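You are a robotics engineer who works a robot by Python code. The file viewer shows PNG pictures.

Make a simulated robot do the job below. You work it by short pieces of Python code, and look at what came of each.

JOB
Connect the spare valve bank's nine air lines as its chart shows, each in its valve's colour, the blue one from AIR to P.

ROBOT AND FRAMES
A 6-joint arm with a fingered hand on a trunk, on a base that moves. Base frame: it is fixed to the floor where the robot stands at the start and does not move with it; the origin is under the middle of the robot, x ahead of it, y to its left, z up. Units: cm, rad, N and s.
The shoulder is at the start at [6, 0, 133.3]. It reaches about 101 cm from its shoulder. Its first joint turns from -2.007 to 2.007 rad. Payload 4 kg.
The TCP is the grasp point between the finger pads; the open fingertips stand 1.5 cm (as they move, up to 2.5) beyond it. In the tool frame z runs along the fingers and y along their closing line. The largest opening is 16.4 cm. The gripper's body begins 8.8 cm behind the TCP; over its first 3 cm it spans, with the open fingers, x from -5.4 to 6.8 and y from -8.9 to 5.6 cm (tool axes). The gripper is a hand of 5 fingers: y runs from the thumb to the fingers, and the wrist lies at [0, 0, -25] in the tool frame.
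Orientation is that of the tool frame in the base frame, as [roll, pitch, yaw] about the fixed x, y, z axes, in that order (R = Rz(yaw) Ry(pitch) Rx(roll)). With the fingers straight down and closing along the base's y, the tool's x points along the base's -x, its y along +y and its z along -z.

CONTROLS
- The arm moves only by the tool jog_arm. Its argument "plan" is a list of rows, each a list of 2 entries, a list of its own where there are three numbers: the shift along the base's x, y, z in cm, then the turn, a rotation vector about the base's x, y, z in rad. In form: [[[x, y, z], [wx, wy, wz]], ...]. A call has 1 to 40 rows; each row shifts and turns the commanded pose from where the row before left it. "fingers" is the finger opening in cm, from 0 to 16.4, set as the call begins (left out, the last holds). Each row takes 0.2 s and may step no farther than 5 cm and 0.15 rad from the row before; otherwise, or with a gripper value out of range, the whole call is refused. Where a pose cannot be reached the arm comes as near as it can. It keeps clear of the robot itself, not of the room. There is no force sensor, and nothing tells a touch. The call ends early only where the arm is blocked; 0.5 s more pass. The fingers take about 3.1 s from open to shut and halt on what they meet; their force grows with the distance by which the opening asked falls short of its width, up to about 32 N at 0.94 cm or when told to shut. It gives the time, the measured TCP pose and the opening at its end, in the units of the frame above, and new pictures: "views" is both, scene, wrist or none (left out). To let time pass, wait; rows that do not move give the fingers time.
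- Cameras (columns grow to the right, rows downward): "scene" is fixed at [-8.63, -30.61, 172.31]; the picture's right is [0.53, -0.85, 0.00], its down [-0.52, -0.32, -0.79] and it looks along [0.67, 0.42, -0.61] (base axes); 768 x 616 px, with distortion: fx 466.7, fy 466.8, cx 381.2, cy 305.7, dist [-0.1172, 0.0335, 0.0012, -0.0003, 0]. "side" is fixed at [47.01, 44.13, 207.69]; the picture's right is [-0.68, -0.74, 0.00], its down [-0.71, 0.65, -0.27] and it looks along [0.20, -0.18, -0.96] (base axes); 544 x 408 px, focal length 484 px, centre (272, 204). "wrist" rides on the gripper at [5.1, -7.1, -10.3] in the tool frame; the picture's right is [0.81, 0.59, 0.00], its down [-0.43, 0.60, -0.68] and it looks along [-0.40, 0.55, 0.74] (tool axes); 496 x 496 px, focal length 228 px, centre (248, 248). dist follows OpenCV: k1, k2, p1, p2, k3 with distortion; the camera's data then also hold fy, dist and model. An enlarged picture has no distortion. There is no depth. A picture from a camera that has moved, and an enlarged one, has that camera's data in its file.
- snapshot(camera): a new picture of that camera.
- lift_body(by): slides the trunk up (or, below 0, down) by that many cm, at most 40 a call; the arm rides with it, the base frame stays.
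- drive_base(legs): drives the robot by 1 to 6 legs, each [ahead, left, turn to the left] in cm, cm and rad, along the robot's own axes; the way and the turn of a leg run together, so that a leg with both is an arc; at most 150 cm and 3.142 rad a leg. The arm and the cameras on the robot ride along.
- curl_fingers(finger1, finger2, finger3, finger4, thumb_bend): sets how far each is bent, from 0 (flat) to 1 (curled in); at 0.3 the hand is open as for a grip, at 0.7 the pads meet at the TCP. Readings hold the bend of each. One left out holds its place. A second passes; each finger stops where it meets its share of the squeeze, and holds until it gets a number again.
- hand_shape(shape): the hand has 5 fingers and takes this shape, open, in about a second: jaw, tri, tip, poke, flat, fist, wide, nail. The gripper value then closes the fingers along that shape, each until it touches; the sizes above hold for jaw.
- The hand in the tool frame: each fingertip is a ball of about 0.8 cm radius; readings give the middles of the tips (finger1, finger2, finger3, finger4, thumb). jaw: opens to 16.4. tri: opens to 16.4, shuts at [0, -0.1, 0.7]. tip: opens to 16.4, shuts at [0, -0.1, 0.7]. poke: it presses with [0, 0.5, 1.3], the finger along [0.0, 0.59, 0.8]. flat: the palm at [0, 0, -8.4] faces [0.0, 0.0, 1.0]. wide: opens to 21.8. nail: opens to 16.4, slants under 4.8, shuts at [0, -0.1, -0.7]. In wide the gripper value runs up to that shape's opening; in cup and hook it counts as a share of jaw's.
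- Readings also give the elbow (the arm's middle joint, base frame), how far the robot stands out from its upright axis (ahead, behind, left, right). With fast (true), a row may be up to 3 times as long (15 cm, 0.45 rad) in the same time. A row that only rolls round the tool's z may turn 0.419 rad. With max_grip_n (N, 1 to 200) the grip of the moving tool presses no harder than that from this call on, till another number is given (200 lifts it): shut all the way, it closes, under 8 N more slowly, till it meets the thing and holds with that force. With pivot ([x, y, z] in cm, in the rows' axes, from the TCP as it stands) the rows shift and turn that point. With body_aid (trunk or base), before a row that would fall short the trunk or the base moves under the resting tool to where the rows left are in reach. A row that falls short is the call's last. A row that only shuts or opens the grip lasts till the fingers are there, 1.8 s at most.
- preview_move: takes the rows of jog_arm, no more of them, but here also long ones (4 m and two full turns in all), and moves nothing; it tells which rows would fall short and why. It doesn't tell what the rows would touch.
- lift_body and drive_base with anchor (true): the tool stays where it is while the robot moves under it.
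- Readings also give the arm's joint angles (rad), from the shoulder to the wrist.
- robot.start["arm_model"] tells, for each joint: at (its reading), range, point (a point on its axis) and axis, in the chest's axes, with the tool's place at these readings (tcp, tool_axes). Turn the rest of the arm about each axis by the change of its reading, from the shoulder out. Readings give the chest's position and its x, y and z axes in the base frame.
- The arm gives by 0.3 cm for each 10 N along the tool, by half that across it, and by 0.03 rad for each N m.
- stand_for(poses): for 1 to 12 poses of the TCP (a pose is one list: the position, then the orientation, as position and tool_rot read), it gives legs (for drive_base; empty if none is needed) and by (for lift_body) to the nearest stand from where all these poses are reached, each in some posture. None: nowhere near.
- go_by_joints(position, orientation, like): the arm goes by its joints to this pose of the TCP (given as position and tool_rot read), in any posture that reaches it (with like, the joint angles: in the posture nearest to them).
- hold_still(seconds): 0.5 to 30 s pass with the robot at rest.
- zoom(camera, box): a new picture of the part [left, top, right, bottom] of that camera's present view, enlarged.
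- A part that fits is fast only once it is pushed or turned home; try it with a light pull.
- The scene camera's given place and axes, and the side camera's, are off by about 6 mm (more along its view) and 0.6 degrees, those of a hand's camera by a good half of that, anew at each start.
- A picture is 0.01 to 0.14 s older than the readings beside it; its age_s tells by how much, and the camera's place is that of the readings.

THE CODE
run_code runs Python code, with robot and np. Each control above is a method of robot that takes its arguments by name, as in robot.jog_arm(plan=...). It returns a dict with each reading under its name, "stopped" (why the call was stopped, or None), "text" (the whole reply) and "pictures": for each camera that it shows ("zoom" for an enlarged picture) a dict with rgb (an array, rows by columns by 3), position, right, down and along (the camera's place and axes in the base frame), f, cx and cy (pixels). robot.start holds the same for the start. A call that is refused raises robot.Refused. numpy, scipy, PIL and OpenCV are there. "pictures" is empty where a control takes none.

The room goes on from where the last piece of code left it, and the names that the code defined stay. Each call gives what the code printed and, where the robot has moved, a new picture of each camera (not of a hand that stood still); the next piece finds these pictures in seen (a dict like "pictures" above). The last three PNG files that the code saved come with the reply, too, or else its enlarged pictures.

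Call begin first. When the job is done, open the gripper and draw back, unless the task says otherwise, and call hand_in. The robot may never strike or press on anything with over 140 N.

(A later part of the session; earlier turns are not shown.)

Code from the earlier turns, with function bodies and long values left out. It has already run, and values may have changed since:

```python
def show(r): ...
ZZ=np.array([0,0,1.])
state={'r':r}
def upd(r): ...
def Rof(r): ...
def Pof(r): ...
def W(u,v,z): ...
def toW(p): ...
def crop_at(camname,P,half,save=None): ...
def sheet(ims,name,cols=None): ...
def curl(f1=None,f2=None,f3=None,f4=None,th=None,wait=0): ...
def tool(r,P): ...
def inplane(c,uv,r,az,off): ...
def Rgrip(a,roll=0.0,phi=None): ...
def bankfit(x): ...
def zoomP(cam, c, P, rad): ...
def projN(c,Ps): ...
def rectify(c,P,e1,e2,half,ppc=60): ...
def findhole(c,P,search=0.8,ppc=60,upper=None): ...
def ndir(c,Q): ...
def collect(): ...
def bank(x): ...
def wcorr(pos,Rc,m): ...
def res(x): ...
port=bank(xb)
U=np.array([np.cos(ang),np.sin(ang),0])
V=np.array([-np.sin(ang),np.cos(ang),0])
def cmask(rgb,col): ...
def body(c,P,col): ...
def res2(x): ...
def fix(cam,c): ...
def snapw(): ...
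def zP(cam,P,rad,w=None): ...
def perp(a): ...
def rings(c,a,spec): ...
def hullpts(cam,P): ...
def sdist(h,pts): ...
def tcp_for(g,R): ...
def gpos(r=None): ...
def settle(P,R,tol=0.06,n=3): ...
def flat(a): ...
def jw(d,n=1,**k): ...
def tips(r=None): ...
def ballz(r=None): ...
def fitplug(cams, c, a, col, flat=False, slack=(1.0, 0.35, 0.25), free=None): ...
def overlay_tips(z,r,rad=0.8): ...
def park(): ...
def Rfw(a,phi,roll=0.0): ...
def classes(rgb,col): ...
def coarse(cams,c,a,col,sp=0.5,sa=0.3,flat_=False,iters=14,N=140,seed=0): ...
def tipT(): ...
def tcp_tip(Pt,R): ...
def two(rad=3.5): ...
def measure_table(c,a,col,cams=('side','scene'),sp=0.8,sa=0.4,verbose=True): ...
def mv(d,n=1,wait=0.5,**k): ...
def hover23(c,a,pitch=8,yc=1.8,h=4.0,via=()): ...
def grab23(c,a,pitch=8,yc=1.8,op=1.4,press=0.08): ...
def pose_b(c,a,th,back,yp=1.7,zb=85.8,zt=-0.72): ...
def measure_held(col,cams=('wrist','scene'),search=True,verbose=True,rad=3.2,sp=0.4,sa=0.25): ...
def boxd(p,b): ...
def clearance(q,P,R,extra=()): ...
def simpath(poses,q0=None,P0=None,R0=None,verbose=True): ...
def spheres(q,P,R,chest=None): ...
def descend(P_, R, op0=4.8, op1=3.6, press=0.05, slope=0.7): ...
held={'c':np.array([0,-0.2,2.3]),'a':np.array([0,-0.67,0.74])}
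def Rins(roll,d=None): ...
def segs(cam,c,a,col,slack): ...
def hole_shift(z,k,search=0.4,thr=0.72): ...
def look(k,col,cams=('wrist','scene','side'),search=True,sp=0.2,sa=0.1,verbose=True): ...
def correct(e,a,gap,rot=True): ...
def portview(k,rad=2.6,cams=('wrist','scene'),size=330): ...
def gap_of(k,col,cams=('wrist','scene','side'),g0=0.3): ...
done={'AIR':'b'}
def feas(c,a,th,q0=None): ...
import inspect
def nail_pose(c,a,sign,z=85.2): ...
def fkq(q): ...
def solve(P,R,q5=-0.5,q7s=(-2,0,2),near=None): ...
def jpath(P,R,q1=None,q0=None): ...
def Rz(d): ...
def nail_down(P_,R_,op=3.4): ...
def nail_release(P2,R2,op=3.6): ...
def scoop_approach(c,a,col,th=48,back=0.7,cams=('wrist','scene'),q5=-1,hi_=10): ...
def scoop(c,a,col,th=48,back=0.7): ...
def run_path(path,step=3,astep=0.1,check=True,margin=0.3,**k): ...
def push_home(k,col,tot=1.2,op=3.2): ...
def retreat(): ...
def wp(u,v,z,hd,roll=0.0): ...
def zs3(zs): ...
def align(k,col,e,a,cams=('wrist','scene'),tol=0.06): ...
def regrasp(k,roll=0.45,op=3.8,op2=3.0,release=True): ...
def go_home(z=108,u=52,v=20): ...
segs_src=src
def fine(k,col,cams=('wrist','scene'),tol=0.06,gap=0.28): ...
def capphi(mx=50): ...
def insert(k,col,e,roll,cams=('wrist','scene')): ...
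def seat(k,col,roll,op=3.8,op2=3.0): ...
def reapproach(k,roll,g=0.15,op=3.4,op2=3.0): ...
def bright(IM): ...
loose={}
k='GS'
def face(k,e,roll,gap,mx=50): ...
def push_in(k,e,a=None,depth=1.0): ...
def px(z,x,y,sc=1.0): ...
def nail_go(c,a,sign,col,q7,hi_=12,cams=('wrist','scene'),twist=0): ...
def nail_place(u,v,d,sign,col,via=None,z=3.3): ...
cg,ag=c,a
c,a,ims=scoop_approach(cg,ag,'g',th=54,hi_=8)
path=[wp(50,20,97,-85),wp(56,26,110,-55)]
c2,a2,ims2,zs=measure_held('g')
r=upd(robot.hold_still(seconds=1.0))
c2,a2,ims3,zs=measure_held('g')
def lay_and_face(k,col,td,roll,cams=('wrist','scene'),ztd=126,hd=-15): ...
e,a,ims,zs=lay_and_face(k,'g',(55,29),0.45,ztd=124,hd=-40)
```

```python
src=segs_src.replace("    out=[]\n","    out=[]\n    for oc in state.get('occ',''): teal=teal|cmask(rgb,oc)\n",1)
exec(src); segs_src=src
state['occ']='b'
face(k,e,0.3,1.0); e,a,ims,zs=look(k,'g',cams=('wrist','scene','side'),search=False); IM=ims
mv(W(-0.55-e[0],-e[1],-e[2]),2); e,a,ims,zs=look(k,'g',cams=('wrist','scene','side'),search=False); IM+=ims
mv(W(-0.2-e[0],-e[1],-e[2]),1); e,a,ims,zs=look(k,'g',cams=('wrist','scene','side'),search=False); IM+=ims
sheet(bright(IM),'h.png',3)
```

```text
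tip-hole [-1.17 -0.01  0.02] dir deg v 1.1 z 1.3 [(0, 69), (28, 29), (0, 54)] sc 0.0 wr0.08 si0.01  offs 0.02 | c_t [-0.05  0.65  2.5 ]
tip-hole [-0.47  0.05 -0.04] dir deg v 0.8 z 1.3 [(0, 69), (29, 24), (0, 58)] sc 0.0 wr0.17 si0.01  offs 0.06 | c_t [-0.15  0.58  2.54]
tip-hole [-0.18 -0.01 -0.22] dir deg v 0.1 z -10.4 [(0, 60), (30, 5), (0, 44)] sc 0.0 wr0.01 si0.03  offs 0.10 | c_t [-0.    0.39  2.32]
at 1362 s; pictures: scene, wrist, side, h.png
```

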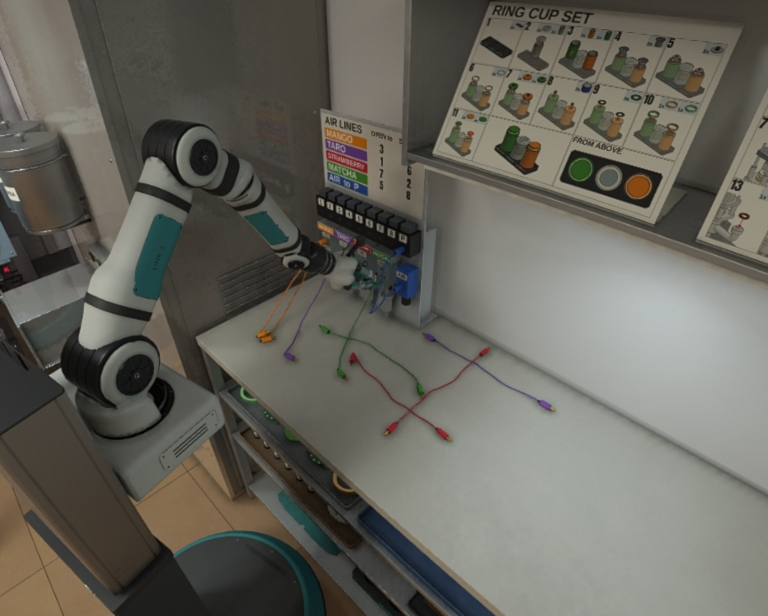

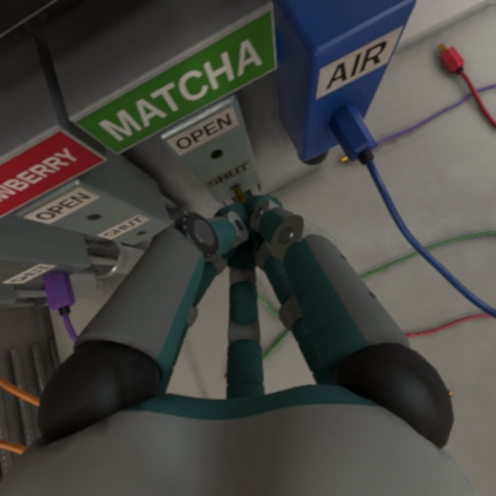

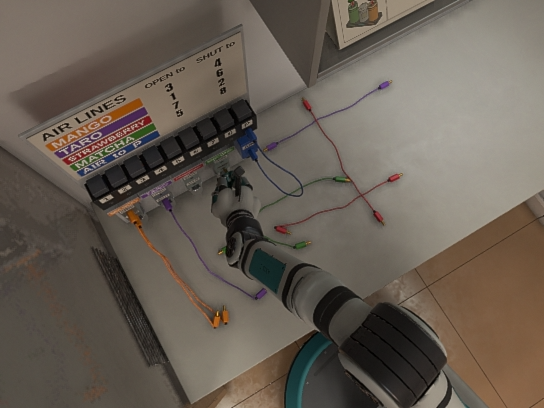

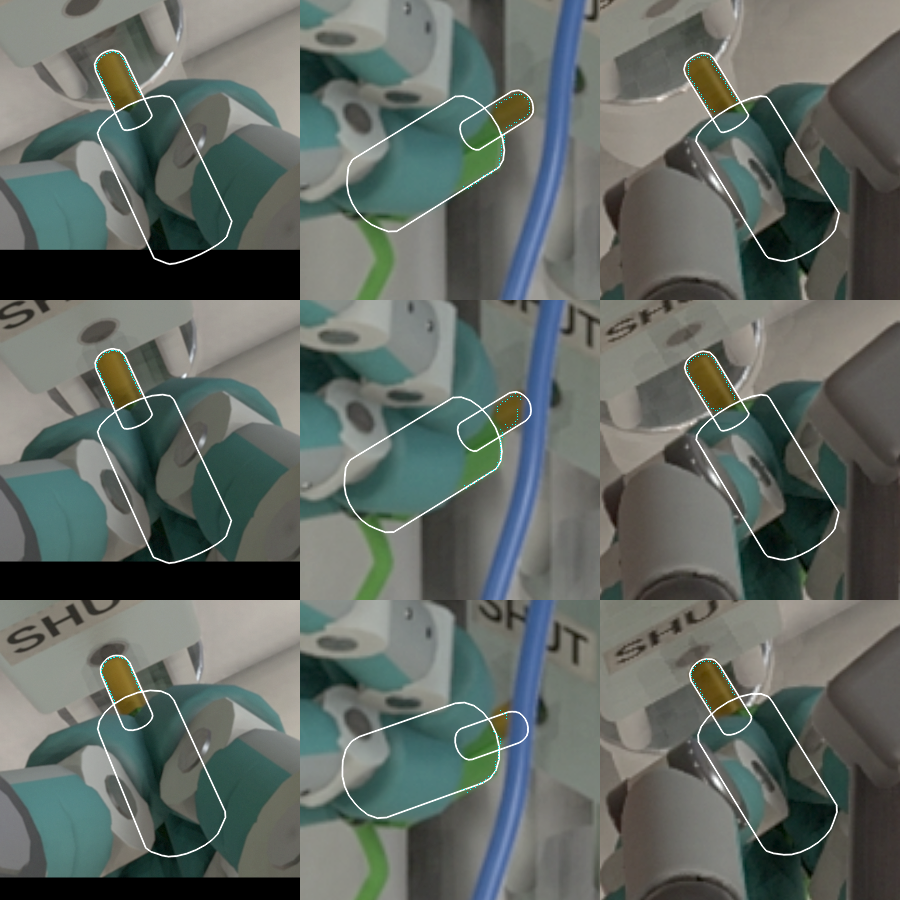

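```python
fsrc=inspect.getsource(fitplug).replace("            if flat: o.append","            if state.get('fixdir'): o.append(np.repeat(x[3:5]*1.0,40))\n            if flat: o.append")
exec(fsrc)
state['fixdir']=True
R=Rof(state['r']); held['a']=R.T@W(np.cos(0.028),0.015,0.023); held['a']/=np.linalg.norm(held['a']); held['c']=np.array([-0.1,0.6,2.5])
e,a,ims,zs=look(k,'g',cams=('wrist','scene','side'),search=False); IM=ims
e,a,ims,zs=look(k,'g',cams=('wrist','scene','side'),search=False); IM+=ims
sheet(bright(IM),'h.png',3)
```

```text
tip-hole [-0.23 -0.02  0.09] dir deg v 0.7 z 1.1 [(0, 71), (30, 9), (0, 54)] sc 0.0 wr0.01 si0.03  offs 0.03 | c_t [-0.05  0.64  2.4 ]
tip-hole [-0.22 -0.02  0.06] dir deg v 0.5 z 1.0 [(0, 71), (28, 11), (0, 55)] sc 0.0 wr0.01 si0.03  offs 0.03 | c_t [-0.06  0.64  2.42]
at 1362 s; pictures: h.png
```

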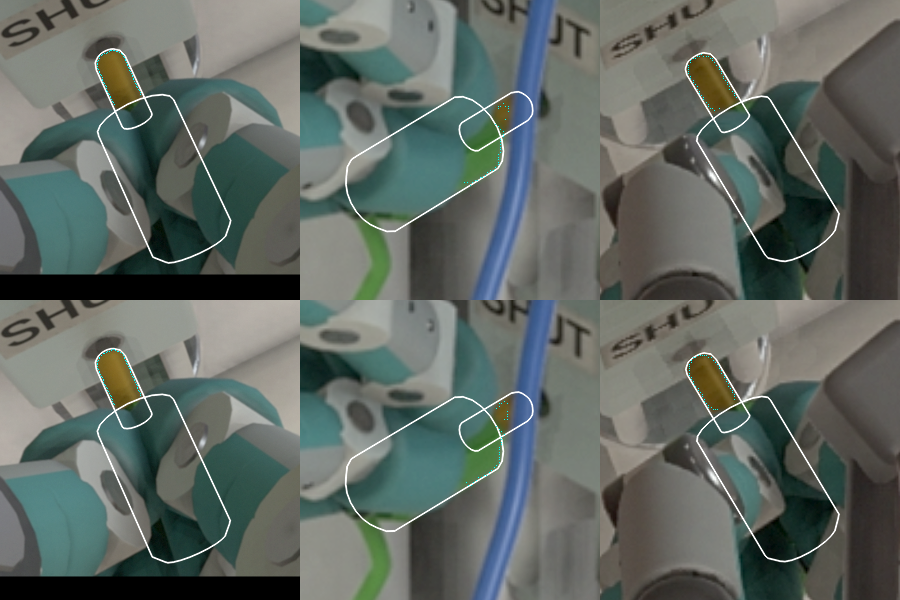

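```python
def push_in(k,e,depth=1.0):
    P0=Pof(state['r']); r=mv(W(0.1,-0.7*e[1],-0.7*e[2]),1,wait=0); r=mv(W(0.3-e[0],0,0),3); d1=toW(Pof(r)-P0); IM=portview(k)
    r=mv((depth-0.4)*U,3); print('pushed',d1,toW(Pof(r)-P0),'want %.2f'%(depth-e[0]),r['bend']); return IM+portview(k)
IM=push_in(k,e)
sheet(bright(IM+gap_of(k,'g')),'h.png',4)
```

```text
pushed [ 0.43 -0.16  0.01] [1.04 0.01 0.08] want 1.22 [0.66, 0.65, 0.65, 0.67, 0.7]
at 1365 s; pictures: scene, wrist, side, h.png
```

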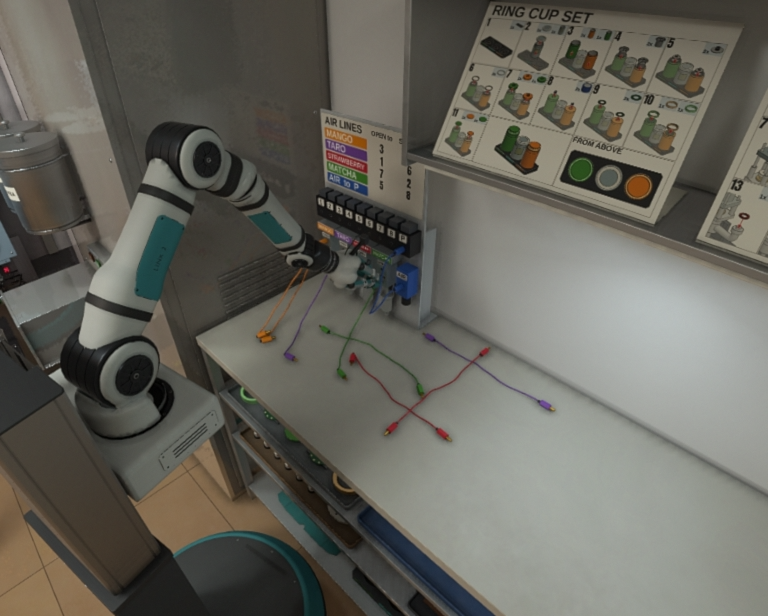

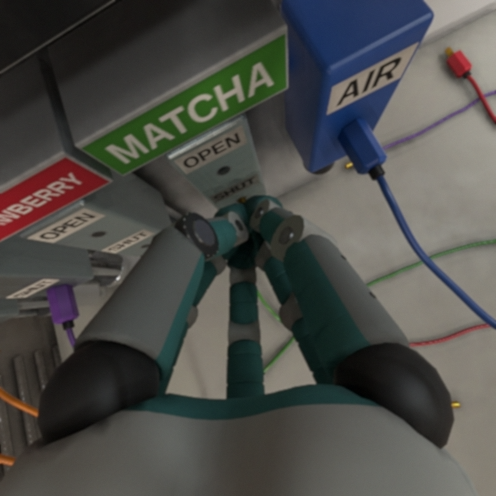

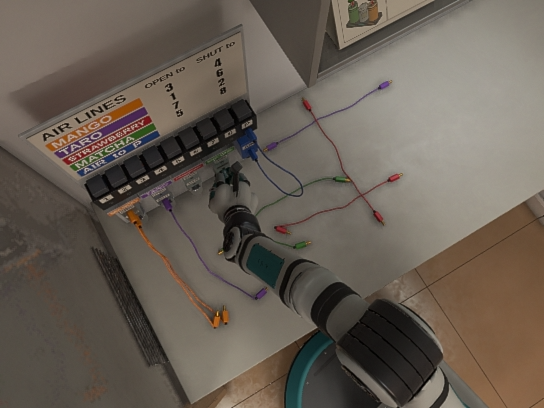

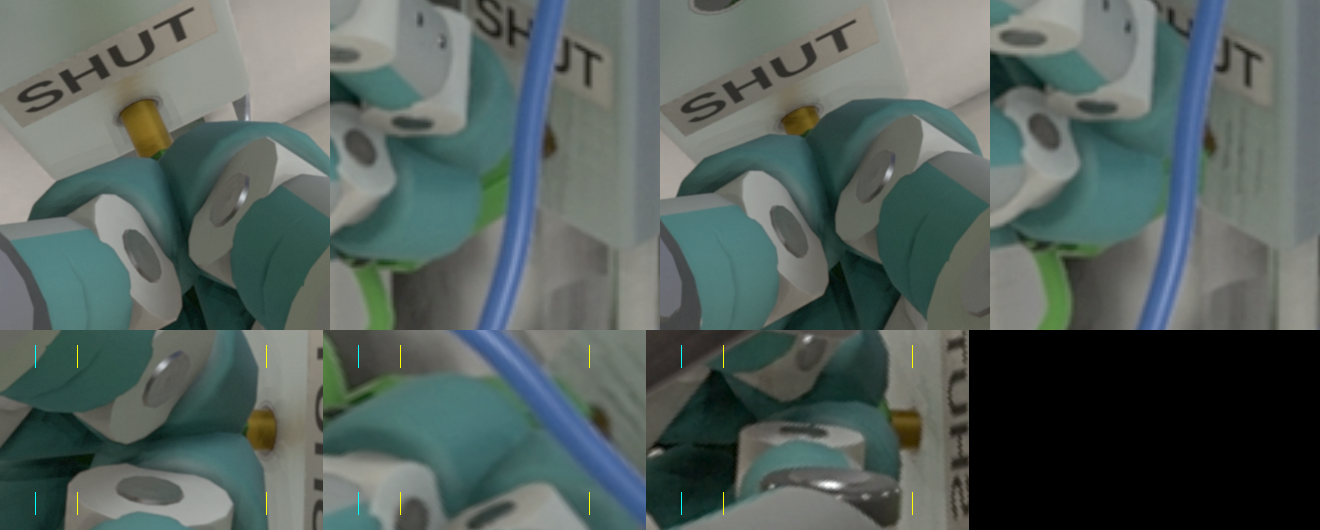

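```python
def push_home(k,col,tot=1.5,op=3.2):
    r=mv([0,0,0],1,fingers=0,max_grip_n=30); P0=Pof(r); print('grip',r['gripper_width'],r['bend'],toW(P0-state['Pc']))
    n=int(round(tot/0.3)); o=[]
    for i in range(n):
        r=mv(0.3*U,2); o.append(toW(Pof(r)-P0).round(2))
    print(*o)
    back=max(0.3,n*0.3-max(o[-1][0],0.2)+0.1)   # ends in a light pull
    r=mv(-back*U,2); print('relaxed',toW(Pof(r)-P0))
    r=mv([0,0,0],2,fingers=op,max_grip_n=8)
    return gap_of(k,col)
IM=seat(k,'g',0.45)
r=retreat(); IM+=gap_of(k,'g')
sheet(bright(IM),'h.png',3)
```

```text
[ 0.12 -0.13 -0.15]
regrasp err [-0.14 -0.11 -0.08] [-0.061, 0.764, 0.0, 1.962, -2.531, 0.826, -0.74]
grip 1.16 [0.69, 0.68, 0.68, 0.69, 0.67] [-0.04 -0.05  0.17]
[ 0.03  0.03 -0.01] [ 0.16  0.   -0.04] [0.41 0.07 0.08] [ 0.58 -0.03  0.04] [ 0.63 -0.02  0.06]
relaxed [ 0.56 -0.03  0.03]
at 1393 s; pictures: scene, wrist, side, h.png
```

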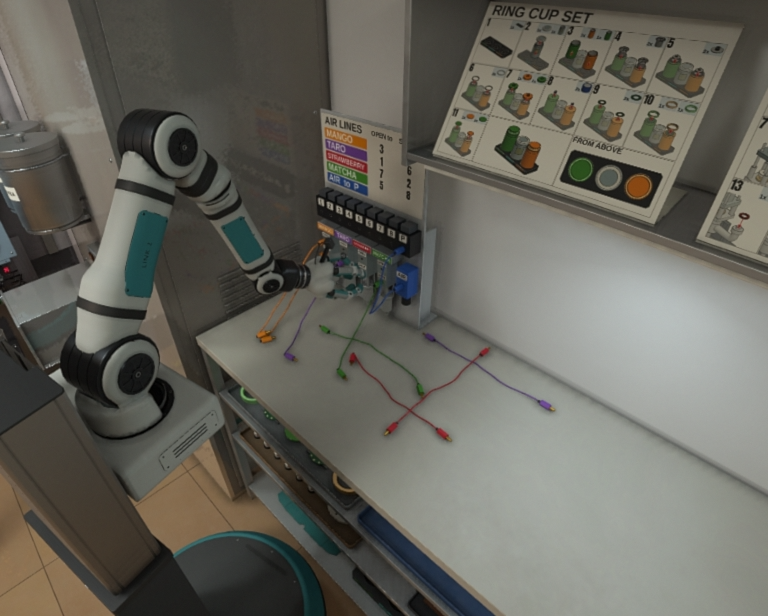

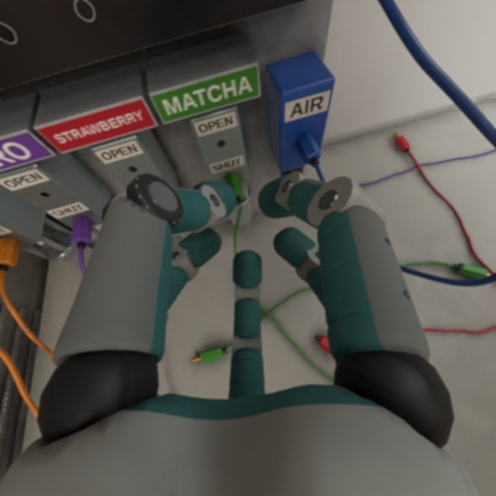

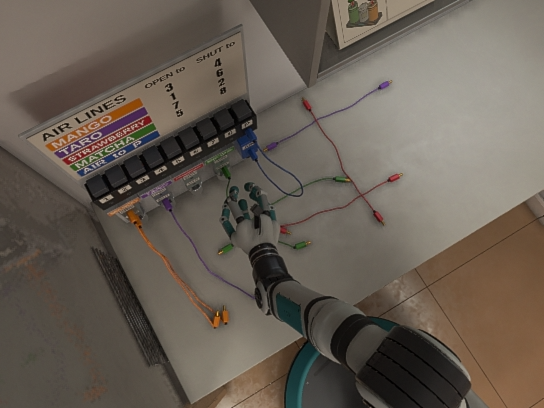

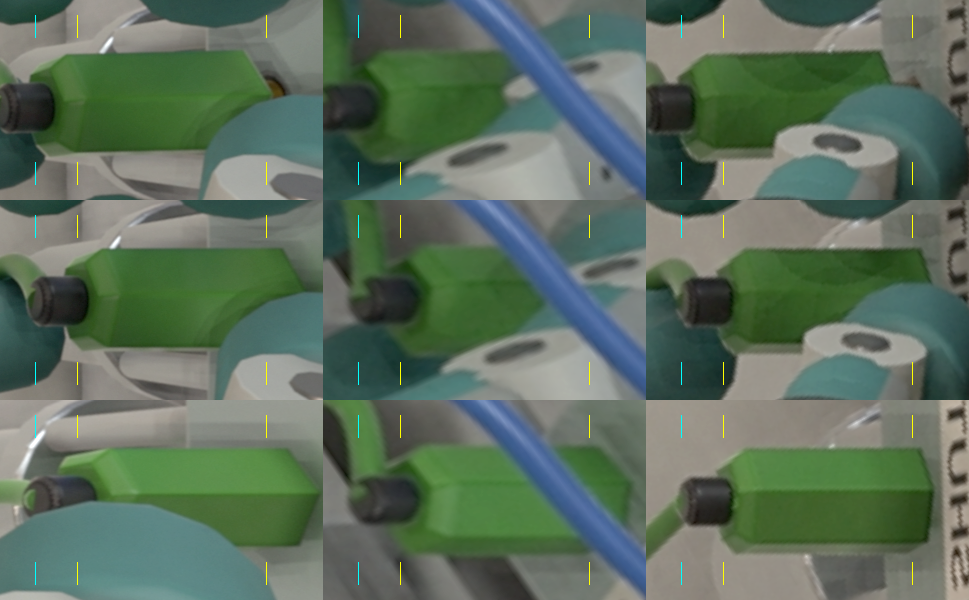

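```python
done['GS']='g'; state['fixdir']=False; state['occ']=''
r=go_home(u=48,v=14,z=112)
state['pinh']=36; state['pins']=0.45
c,a,ims=measure_table(*loose['g1r'],'g',cams=('scene',),sp=0.8,sa=0.3); cn,an=c,a
for s in (1,-1):
    P_,R_=nail_pose(c,a,s); P2,R2=nail_pose(W(63,-3,0),-V+0.1*U,s)
    print(s,solve(P_,R_,q5=-0.1),solve(P2,R2,q5=-0.1),[toW(P_+R_@np.array(t))[:2] for t in ([0,-2.5,0],[1.4,2,0],[-1.4,2,0],[11,-3.5,0],[-11,-3.5,0])])
sheet(ims+[zP('scene',c,10)['rgb']],'h.png')
```

```text
plug [62.76 17.01 85.72] [-0.6  -0.8   0.05] [(166, 47)] score 4.8
1 [ 0.52  0.96  0.    1.48 -0.    0.7  -2.8 ] [ 0.8   1.19  0.    1.01 -0.    0.94  2.46] [array([64.68, 15.56]), array([60.24, 17.15]), array([61.93, 19.39]), array([58.85,  6.18]), array([72.1 , 23.74])]
-1 [ 0.52  0.96  0.    1.47 -0.    0.7   0.34] [ 0.79  1.2   0.    1.   -0.    0.94 -0.68] [array([60.85, 18.45]), array([65.28, 16.86]), array([63.6 , 14.62]), array([66.67, 27.84]), array([53.42, 10.27])]
at 1399 s; pictures: scene, wrist, side, h.png
```

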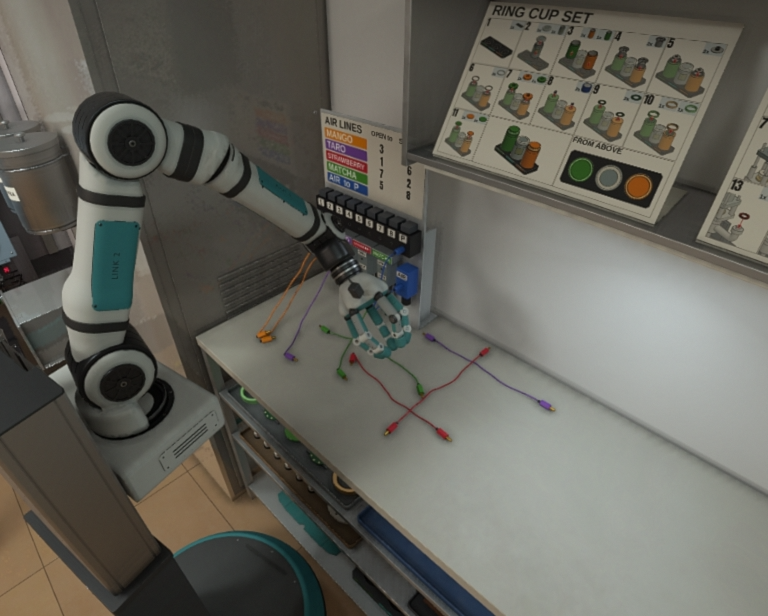

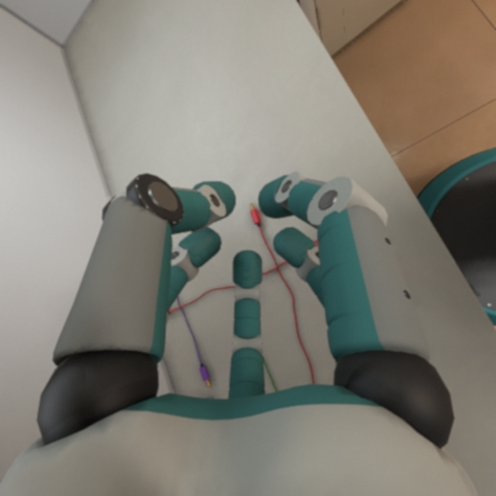

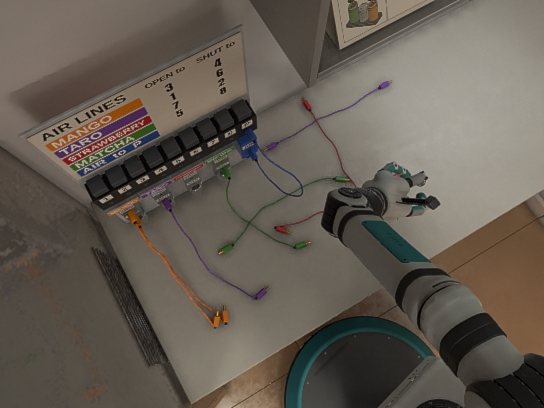

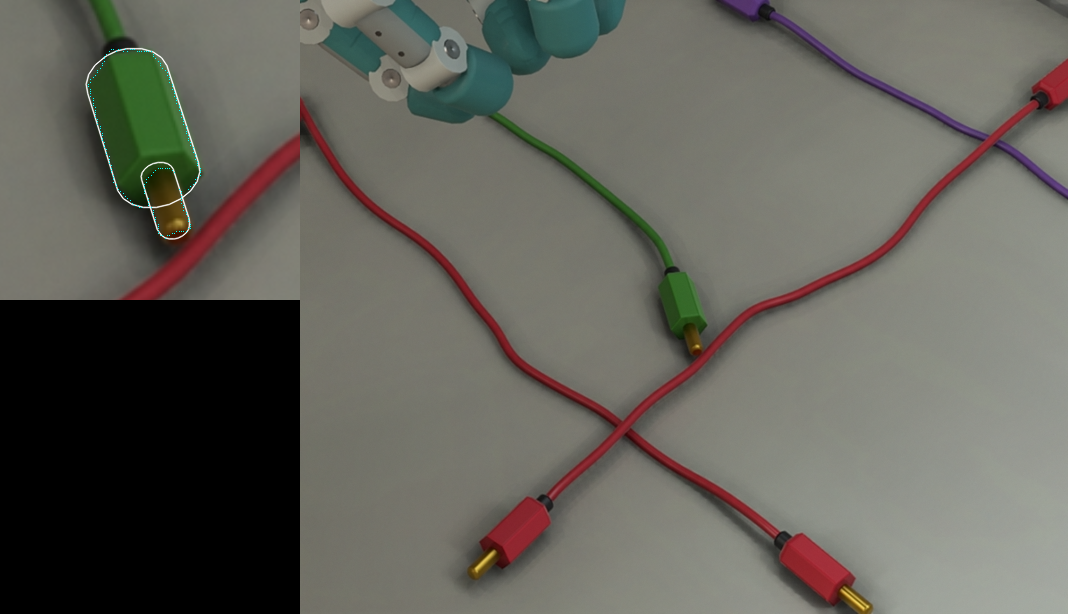

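```python
c,a,ims=nail_go(cn,an,-1,'g',0.3)
P_,R_=nail_pose(c-0.35*a,a,-1)
r=nail_down(P_,R_,op=2.8)
sheet(ims+two(),'h.png',4)
```

```text
plug [62.72 16.92 85.73] [-0.61 -0.79  0.04] [(270, 0), (25, 23)] score 1.2
down [-0.07 -0.19  0.07] [1.46 0.97 1.04 1.23 0.94]
w 1.21 [0.12, 0.72, 0.72, 0.15, 0.61]
w 1.2
at 1421 s; pictures: scene, wrist, side, h.png
```

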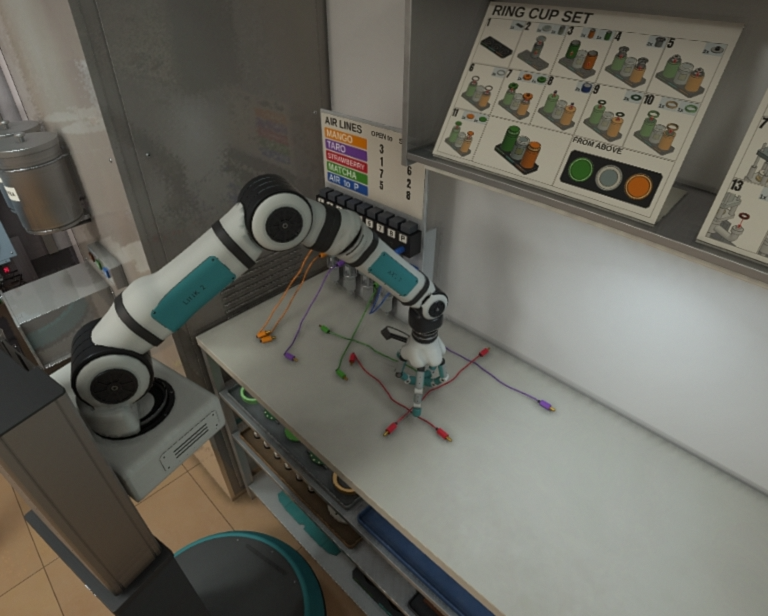

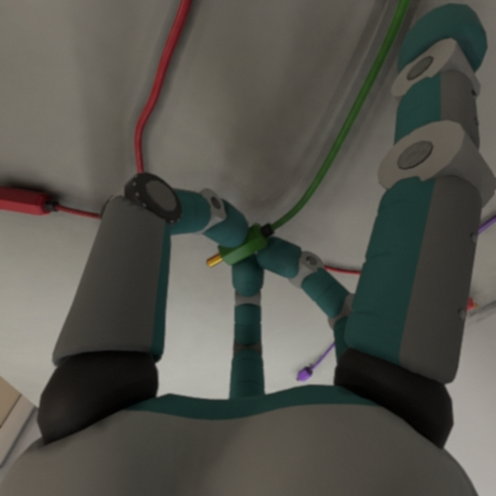

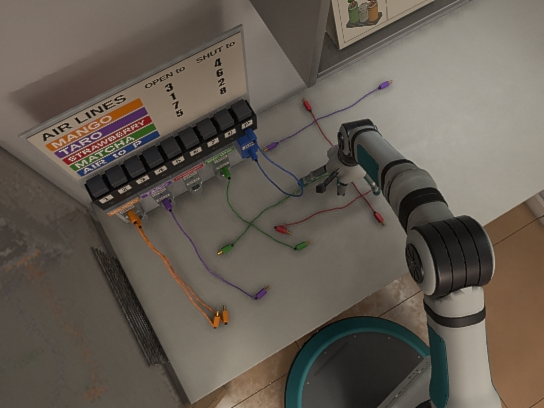

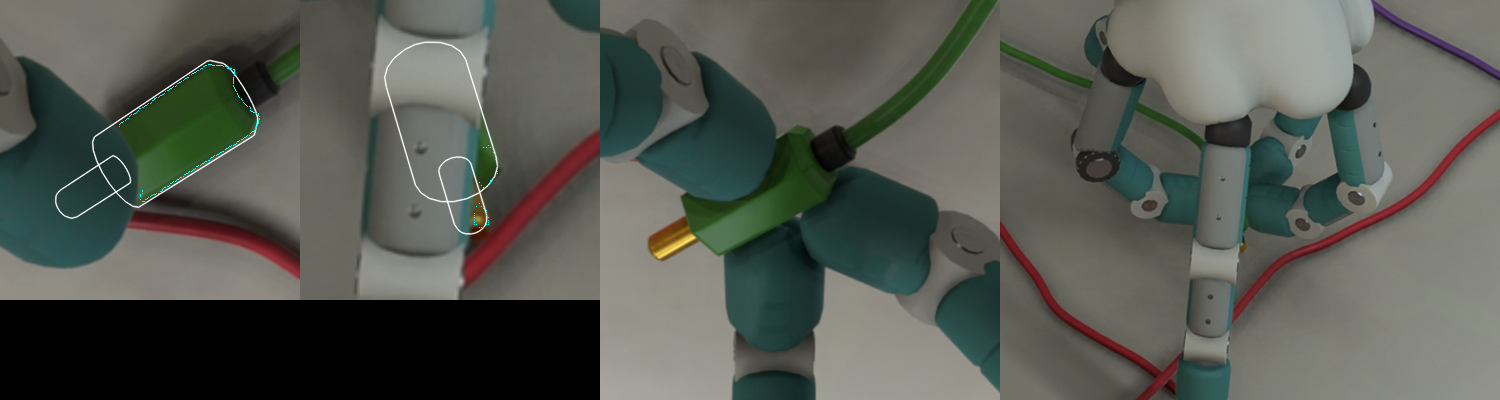

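```python
c,a,ims=nail_place(64,-4,-V+0.1*U,-1,'g')
sheet(ims,'h.png')
P_,Rb=pose_b(c,a,54,0.7,zb=85.9,zt=0.7); print(solve(P_,Rb,q5=-1),solve(P_+8*ZZ,Rb,q5=-1))
```

```text
w 1.2
plug [64.15 -4.37 85.72] [ 0.02 -1.   -0.01] [(166, 61)] score 6.3
[ 0.53  1.15  0.    1.34 -1.38  0.89 -0.82] [ 0.52  0.98  0.    1.43 -1.32  0.91 -0.92]
at 1436 s; pictures: scene, wrist, side, h.png
```

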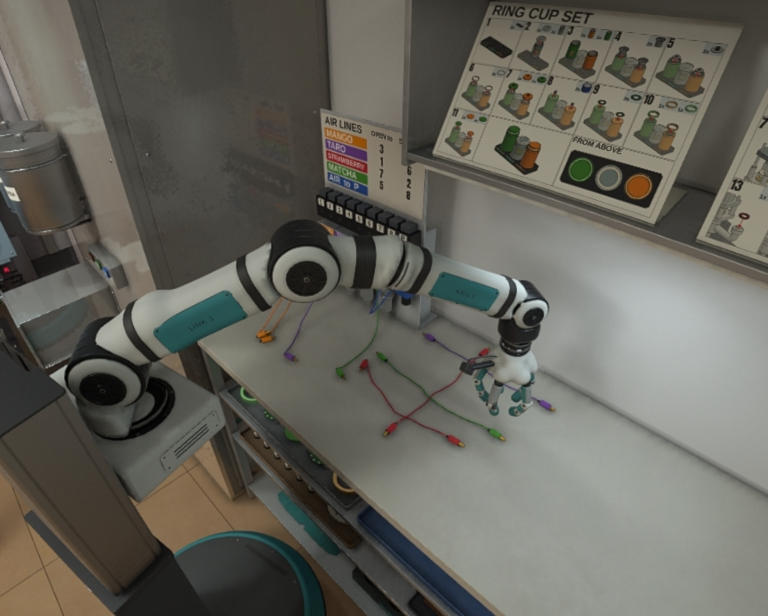

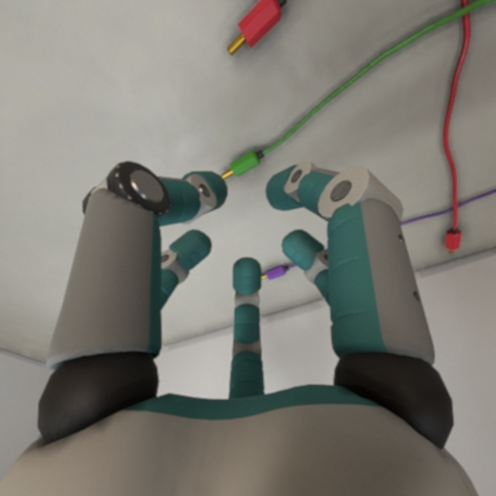

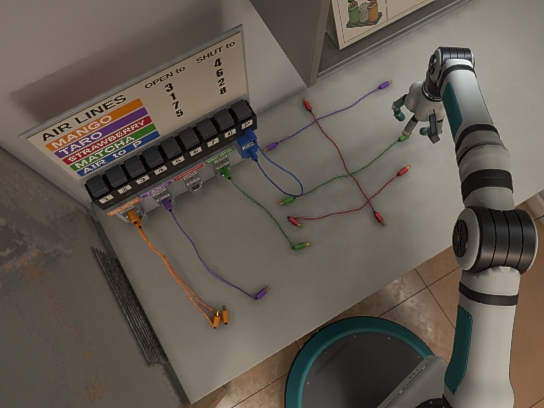

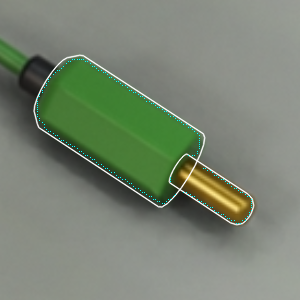

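```python
c,a,ims=scoop_approach(c,a,'g',th=54,hi_=9)
c2,a2,ims2,zs=scoop(c,a,'g',th=54)
show(state['r'])
sheet(ims+ims2+two(),'h.png',4)
```

```text
plug [64.21 -4.34 85.67] [ 0.02 -1.   -0.02] [(201, 95), (140, 61)] score 9.4
down [0.06 0.05 0.38] [3.41 1.08 1.09 3.4  4.9 ]
w 0.0 [0.68, 0.65, 0.65, 0.67, 0.7]
w 0.0 [0.68, 0.64, 0.65, 0.66, 0.7]
held c [-0.07  0.71  2.11] phi 33.2 yaw -5.8 [(0, 49), (79, 62)] score 3.9 | tip W [64.74 -8.23 88.46] [ 0.12 -0.99 -0.05]
t 1454.6 pos [61.92, -17.84, 90.4] rot [-2.199, 0.001, 2.949] w 0.0 stop None
  bend [0.68, 0.64, 0.65, 0.66, 0.7] tips [[0.93, -0.29, 0.86], [1.06, 0.78, 1.18], [-1.04, 0.87, 1.16], [-0.79, -0.31, 1.17], [0.02, -0.8, 0.83]]
  q [0.529, 1.094, 0.0, 1.368, -1.363, 0.892, -0.86]
at 1457 s; pictures: scene, wrist, side, h.png
```

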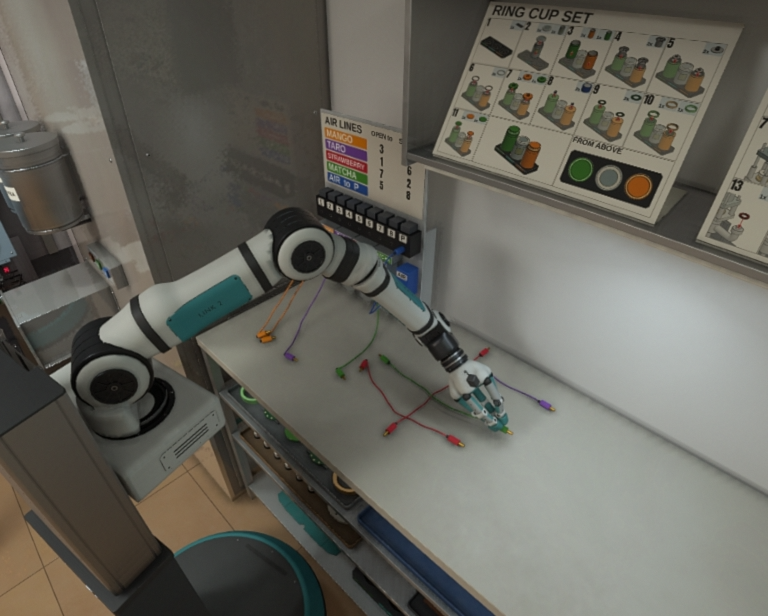

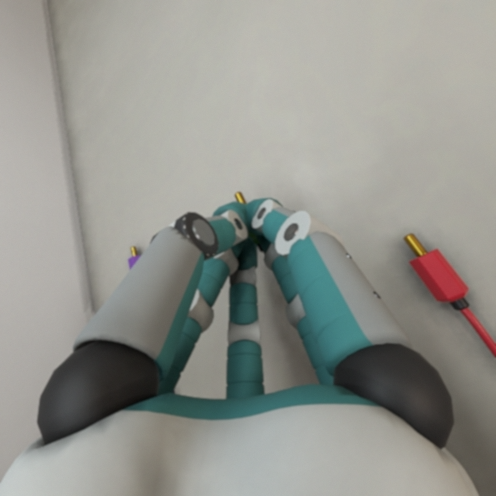

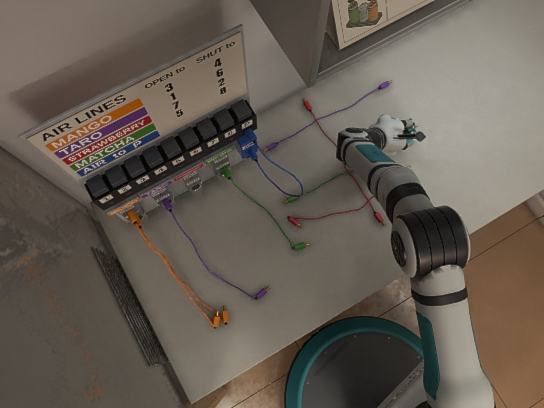

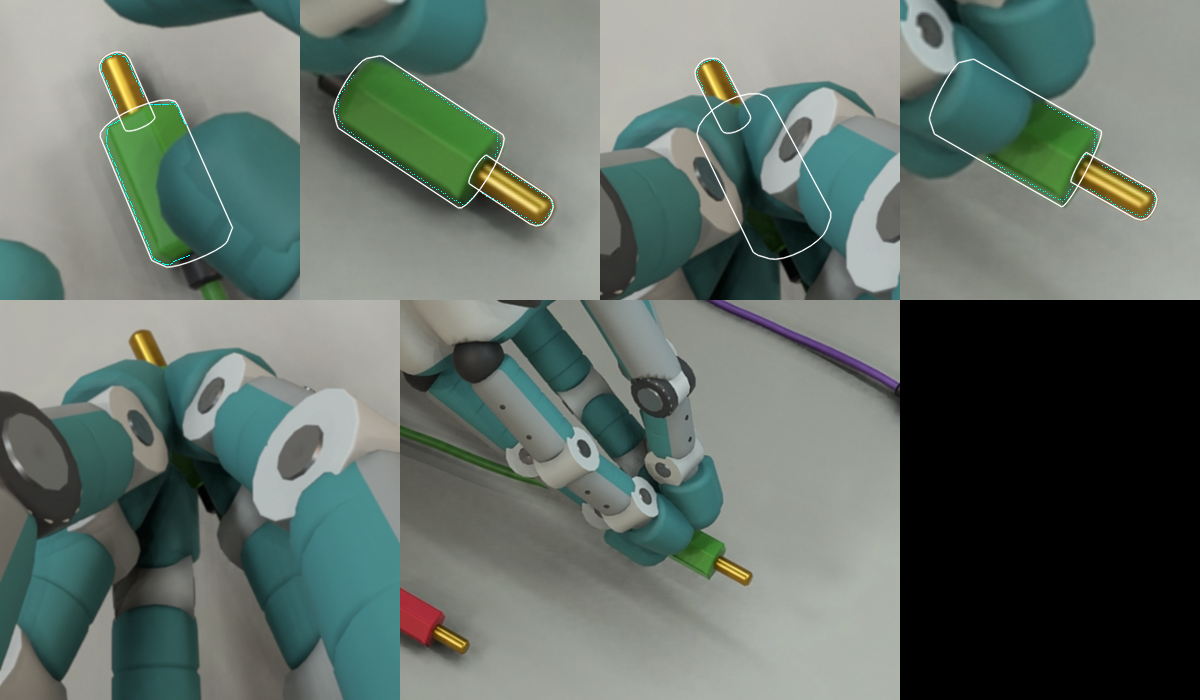

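```python
path=[wp(63,2,100,-80),wp(61,14,113,-55),wp(59,24,125,-35)]
r=run_path(path,step=1.5,astep=0.06); r=upd(robot.hold_still(seconds=1.0)); print(r['bend'])
c2,a2,ims2,zs=measure_held('g')
k='GO'; state['occ']='b'
e,a,ims,zs=lay_and_face(k,'g',(57,40),0.35,cams=('wrist','scene'),ztd=126,hd=-25)
sheet(ims2+ims+zs3(zs),'h.png',4)
```

```text
[0.68, 0.64, 0.65, 0.66, 0.7]
held c [-0.32  0.78  2.4 ] phi 51.8 yaw -4.7 [(0, 60), (79, 76)] score 4.3 | tip W [ 59.27  24.23 125.7 ] [ 0.77 -0.56  0.32]
  q [-0.18 -0.15  0.    2.04 -0.68  0.94 -1.92] worst 0.00 maxstep 0.10 min|q6| 0.75 clear 13.7 palm-shelf
  q [-0.29  0.07  0.    2.01 -0.87  0.93 -1.89] worst 0.00 maxstep 0.10 min|q6| 0.75 clear 13.7 palm-shelf
  q [-0.21  0.25  0.    2.07 -1.18  0.66 -1.85] worst 0.00 maxstep 0.10 min|q6| 0.66 clear 13.5 tip4-bank
  q [-0.15  0.45  0.    1.94 -1.3   0.59 -1.75] worst 0.00 maxstep 0.10 min|q6| 0.59 clear 8.2 tip4-bank
  q [-0.13  0.53  0.    1.85 -1.29  0.58 -1.79] worst 0.00 maxstep 0.10 min|q6| 0.58 clear 5.2 tip4-bank
tip-hole [-2.8  -0.09  0.2 ] dir deg v 0.2 z 5.8 [(0, 63), (32, 36)] sc 0.0 wr0.04 sc0.01  offs 0.01 | c_t [-0.21  0.71  2.56]
tip-hole [-2.8  -0.1   0.19] dir deg v 0.1 z 5.5 [(0, 63), (31, 35)] sc 0.0 wr0.04 sc0.01  offs 0.01 | c_t [-0.21  0.7   2.55]
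at 1484 s; pictures: scene, wrist, side, h.png
```

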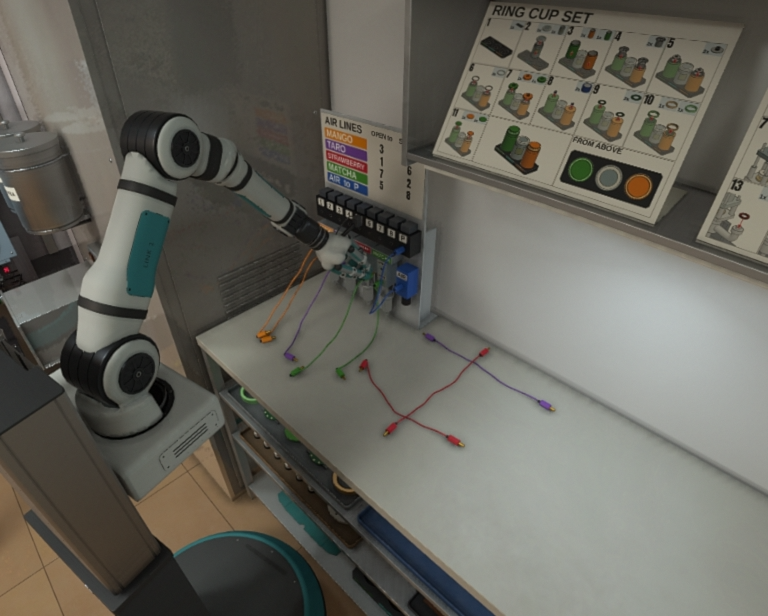

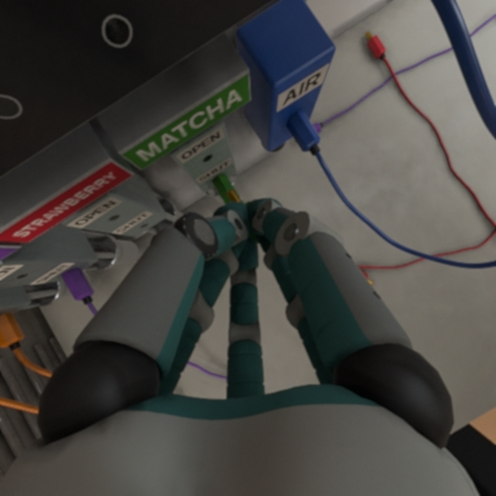

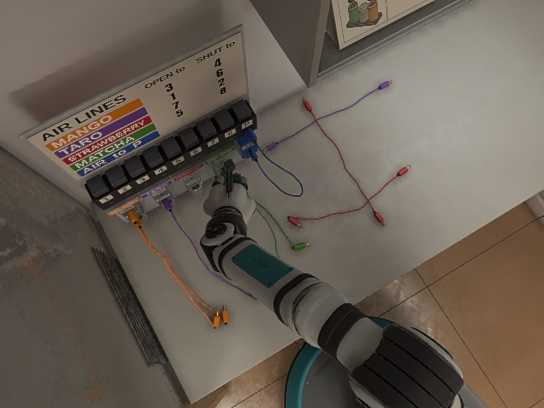

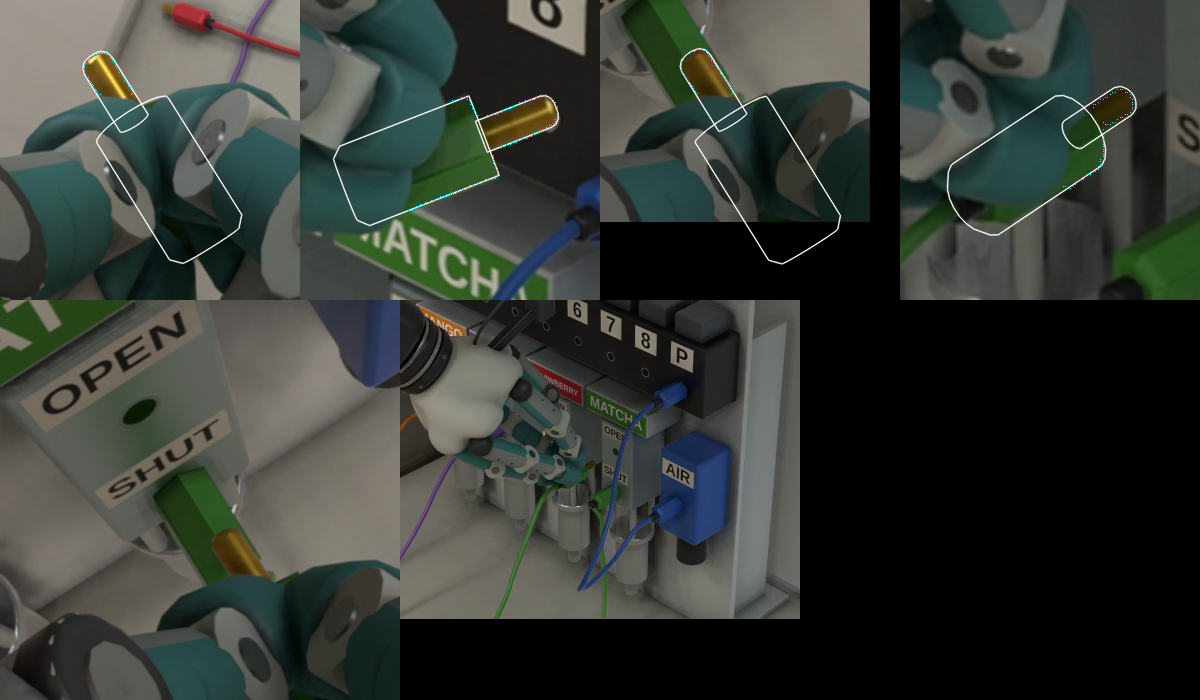

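```python
def near(k,col,e,roll,cams=('wrist','scene'),mx=57,tol=0.06):
    state['fixdir']=False
    face(k,e,roll,1.1,mx); e,a,ims,zs=look(k,col,cams=cams,search=False); IM=ims
    if np.degrees(np.arccos(a@U))>3.5:
        face(k,e,roll,0.9,mx); e,a,ims,zs=look(k,col,cams=cams,search=False); IM=ims
    state['fixdir']=True
    mv(W(-0.3-e[0],-e[1],-e[2]),2); e,a,ims,zs=look(k,col,cams=cams,search=False)
    for i in range(4):
        if np.linalg.norm(e[1:])<tol and e[0]>-0.4: break
        mv(W(-0.22-e[0],-e[1],-e[2]),1); e,a,ims,zs=look(k,col,cams=cams,search=False)
    state['fixdir']=False
    r=state['r']; print('pitch %.1f'%np.degrees(np.arccos(Rof(r)[:,2]@U)), 'cam',toW(Pof(r)+Rof(r)@np.array([5.6,-7.8,-11.3])),r['joint angles'])
    return e,a,IM+ims
e,a,IM=near(k,'g',e,0.3,mx=58)
sheet(bright(IM),'h.png',4)
```

```text
tip-hole [-1.2  -0.07 -0.03] dir deg v 0.2 z 1.0 [(0, 62), (30, 30)] sc 0.0 wr0.11 sc0.01  offs 0.01 | c_t [-0.33  0.71  2.58]
tip-hole [-0.25  0.09  0.03] dir deg v 0.0 z 0.7 [(0, 60), (27, 31)] sc 0.0 wr0.09 sc0.02  offs 0.02 | c_t [-0.25  0.74  2.45]
tip-hole [-0.15 -0.03  0.03] dir deg v -0.2 z 0.5 [(0, 61), (25, 30)] sc 0.0 wr0.07 sc0.02  offs 0.03 | c_t [-0.2   0.66  2.37]
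pitch 57.2 cam [ 72.75  43.08 120.51] [-0.077, 0.581, 0.0, 1.696, -0.944, 0.564, -2.152]
at 1494 s; pictures: scene, wrist, side, h.png
```

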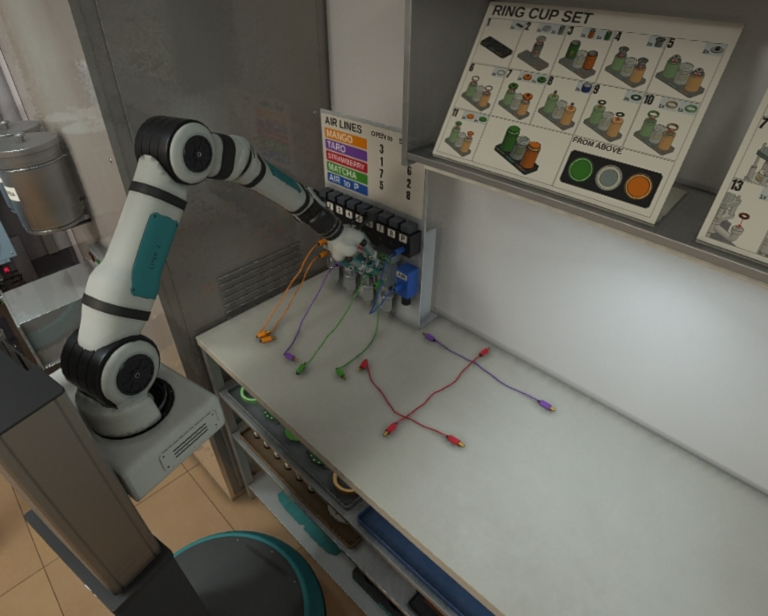

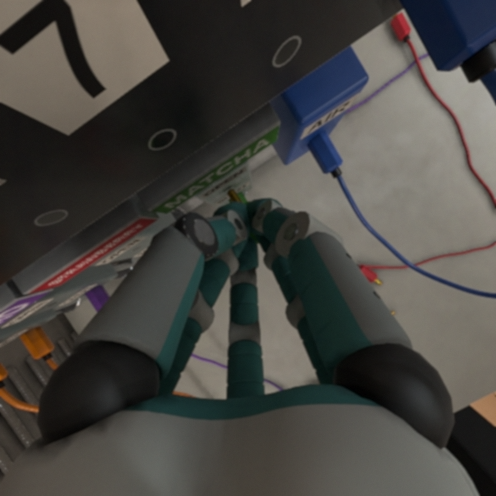

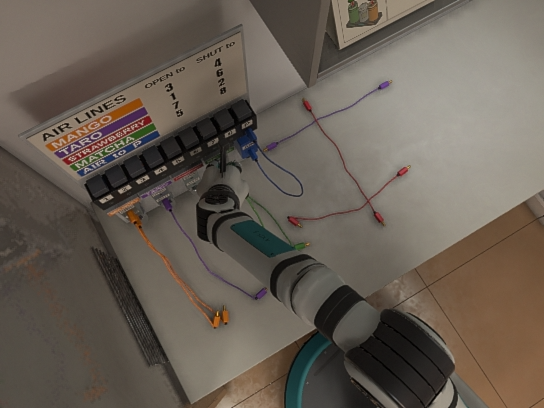

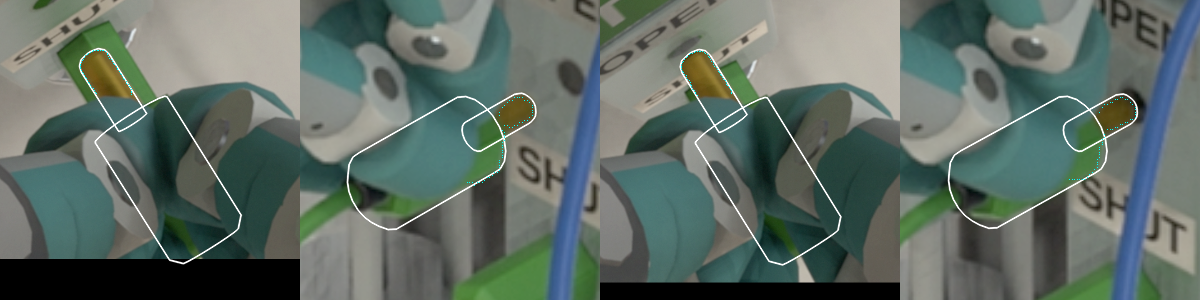

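```python
IM=push_in(k,e)
sheet(bright(IM+gap_of(k,'g')),'h.png',4)
```

```text
pushed [ 0.45 -0.    0.1 ] [ 0.88  0.15 -0.02] want 1.15 [0.68, 0.64, 0.65, 0.67, 0.7]
at 1502 s; pictures: scene, wrist, side, h.png
```

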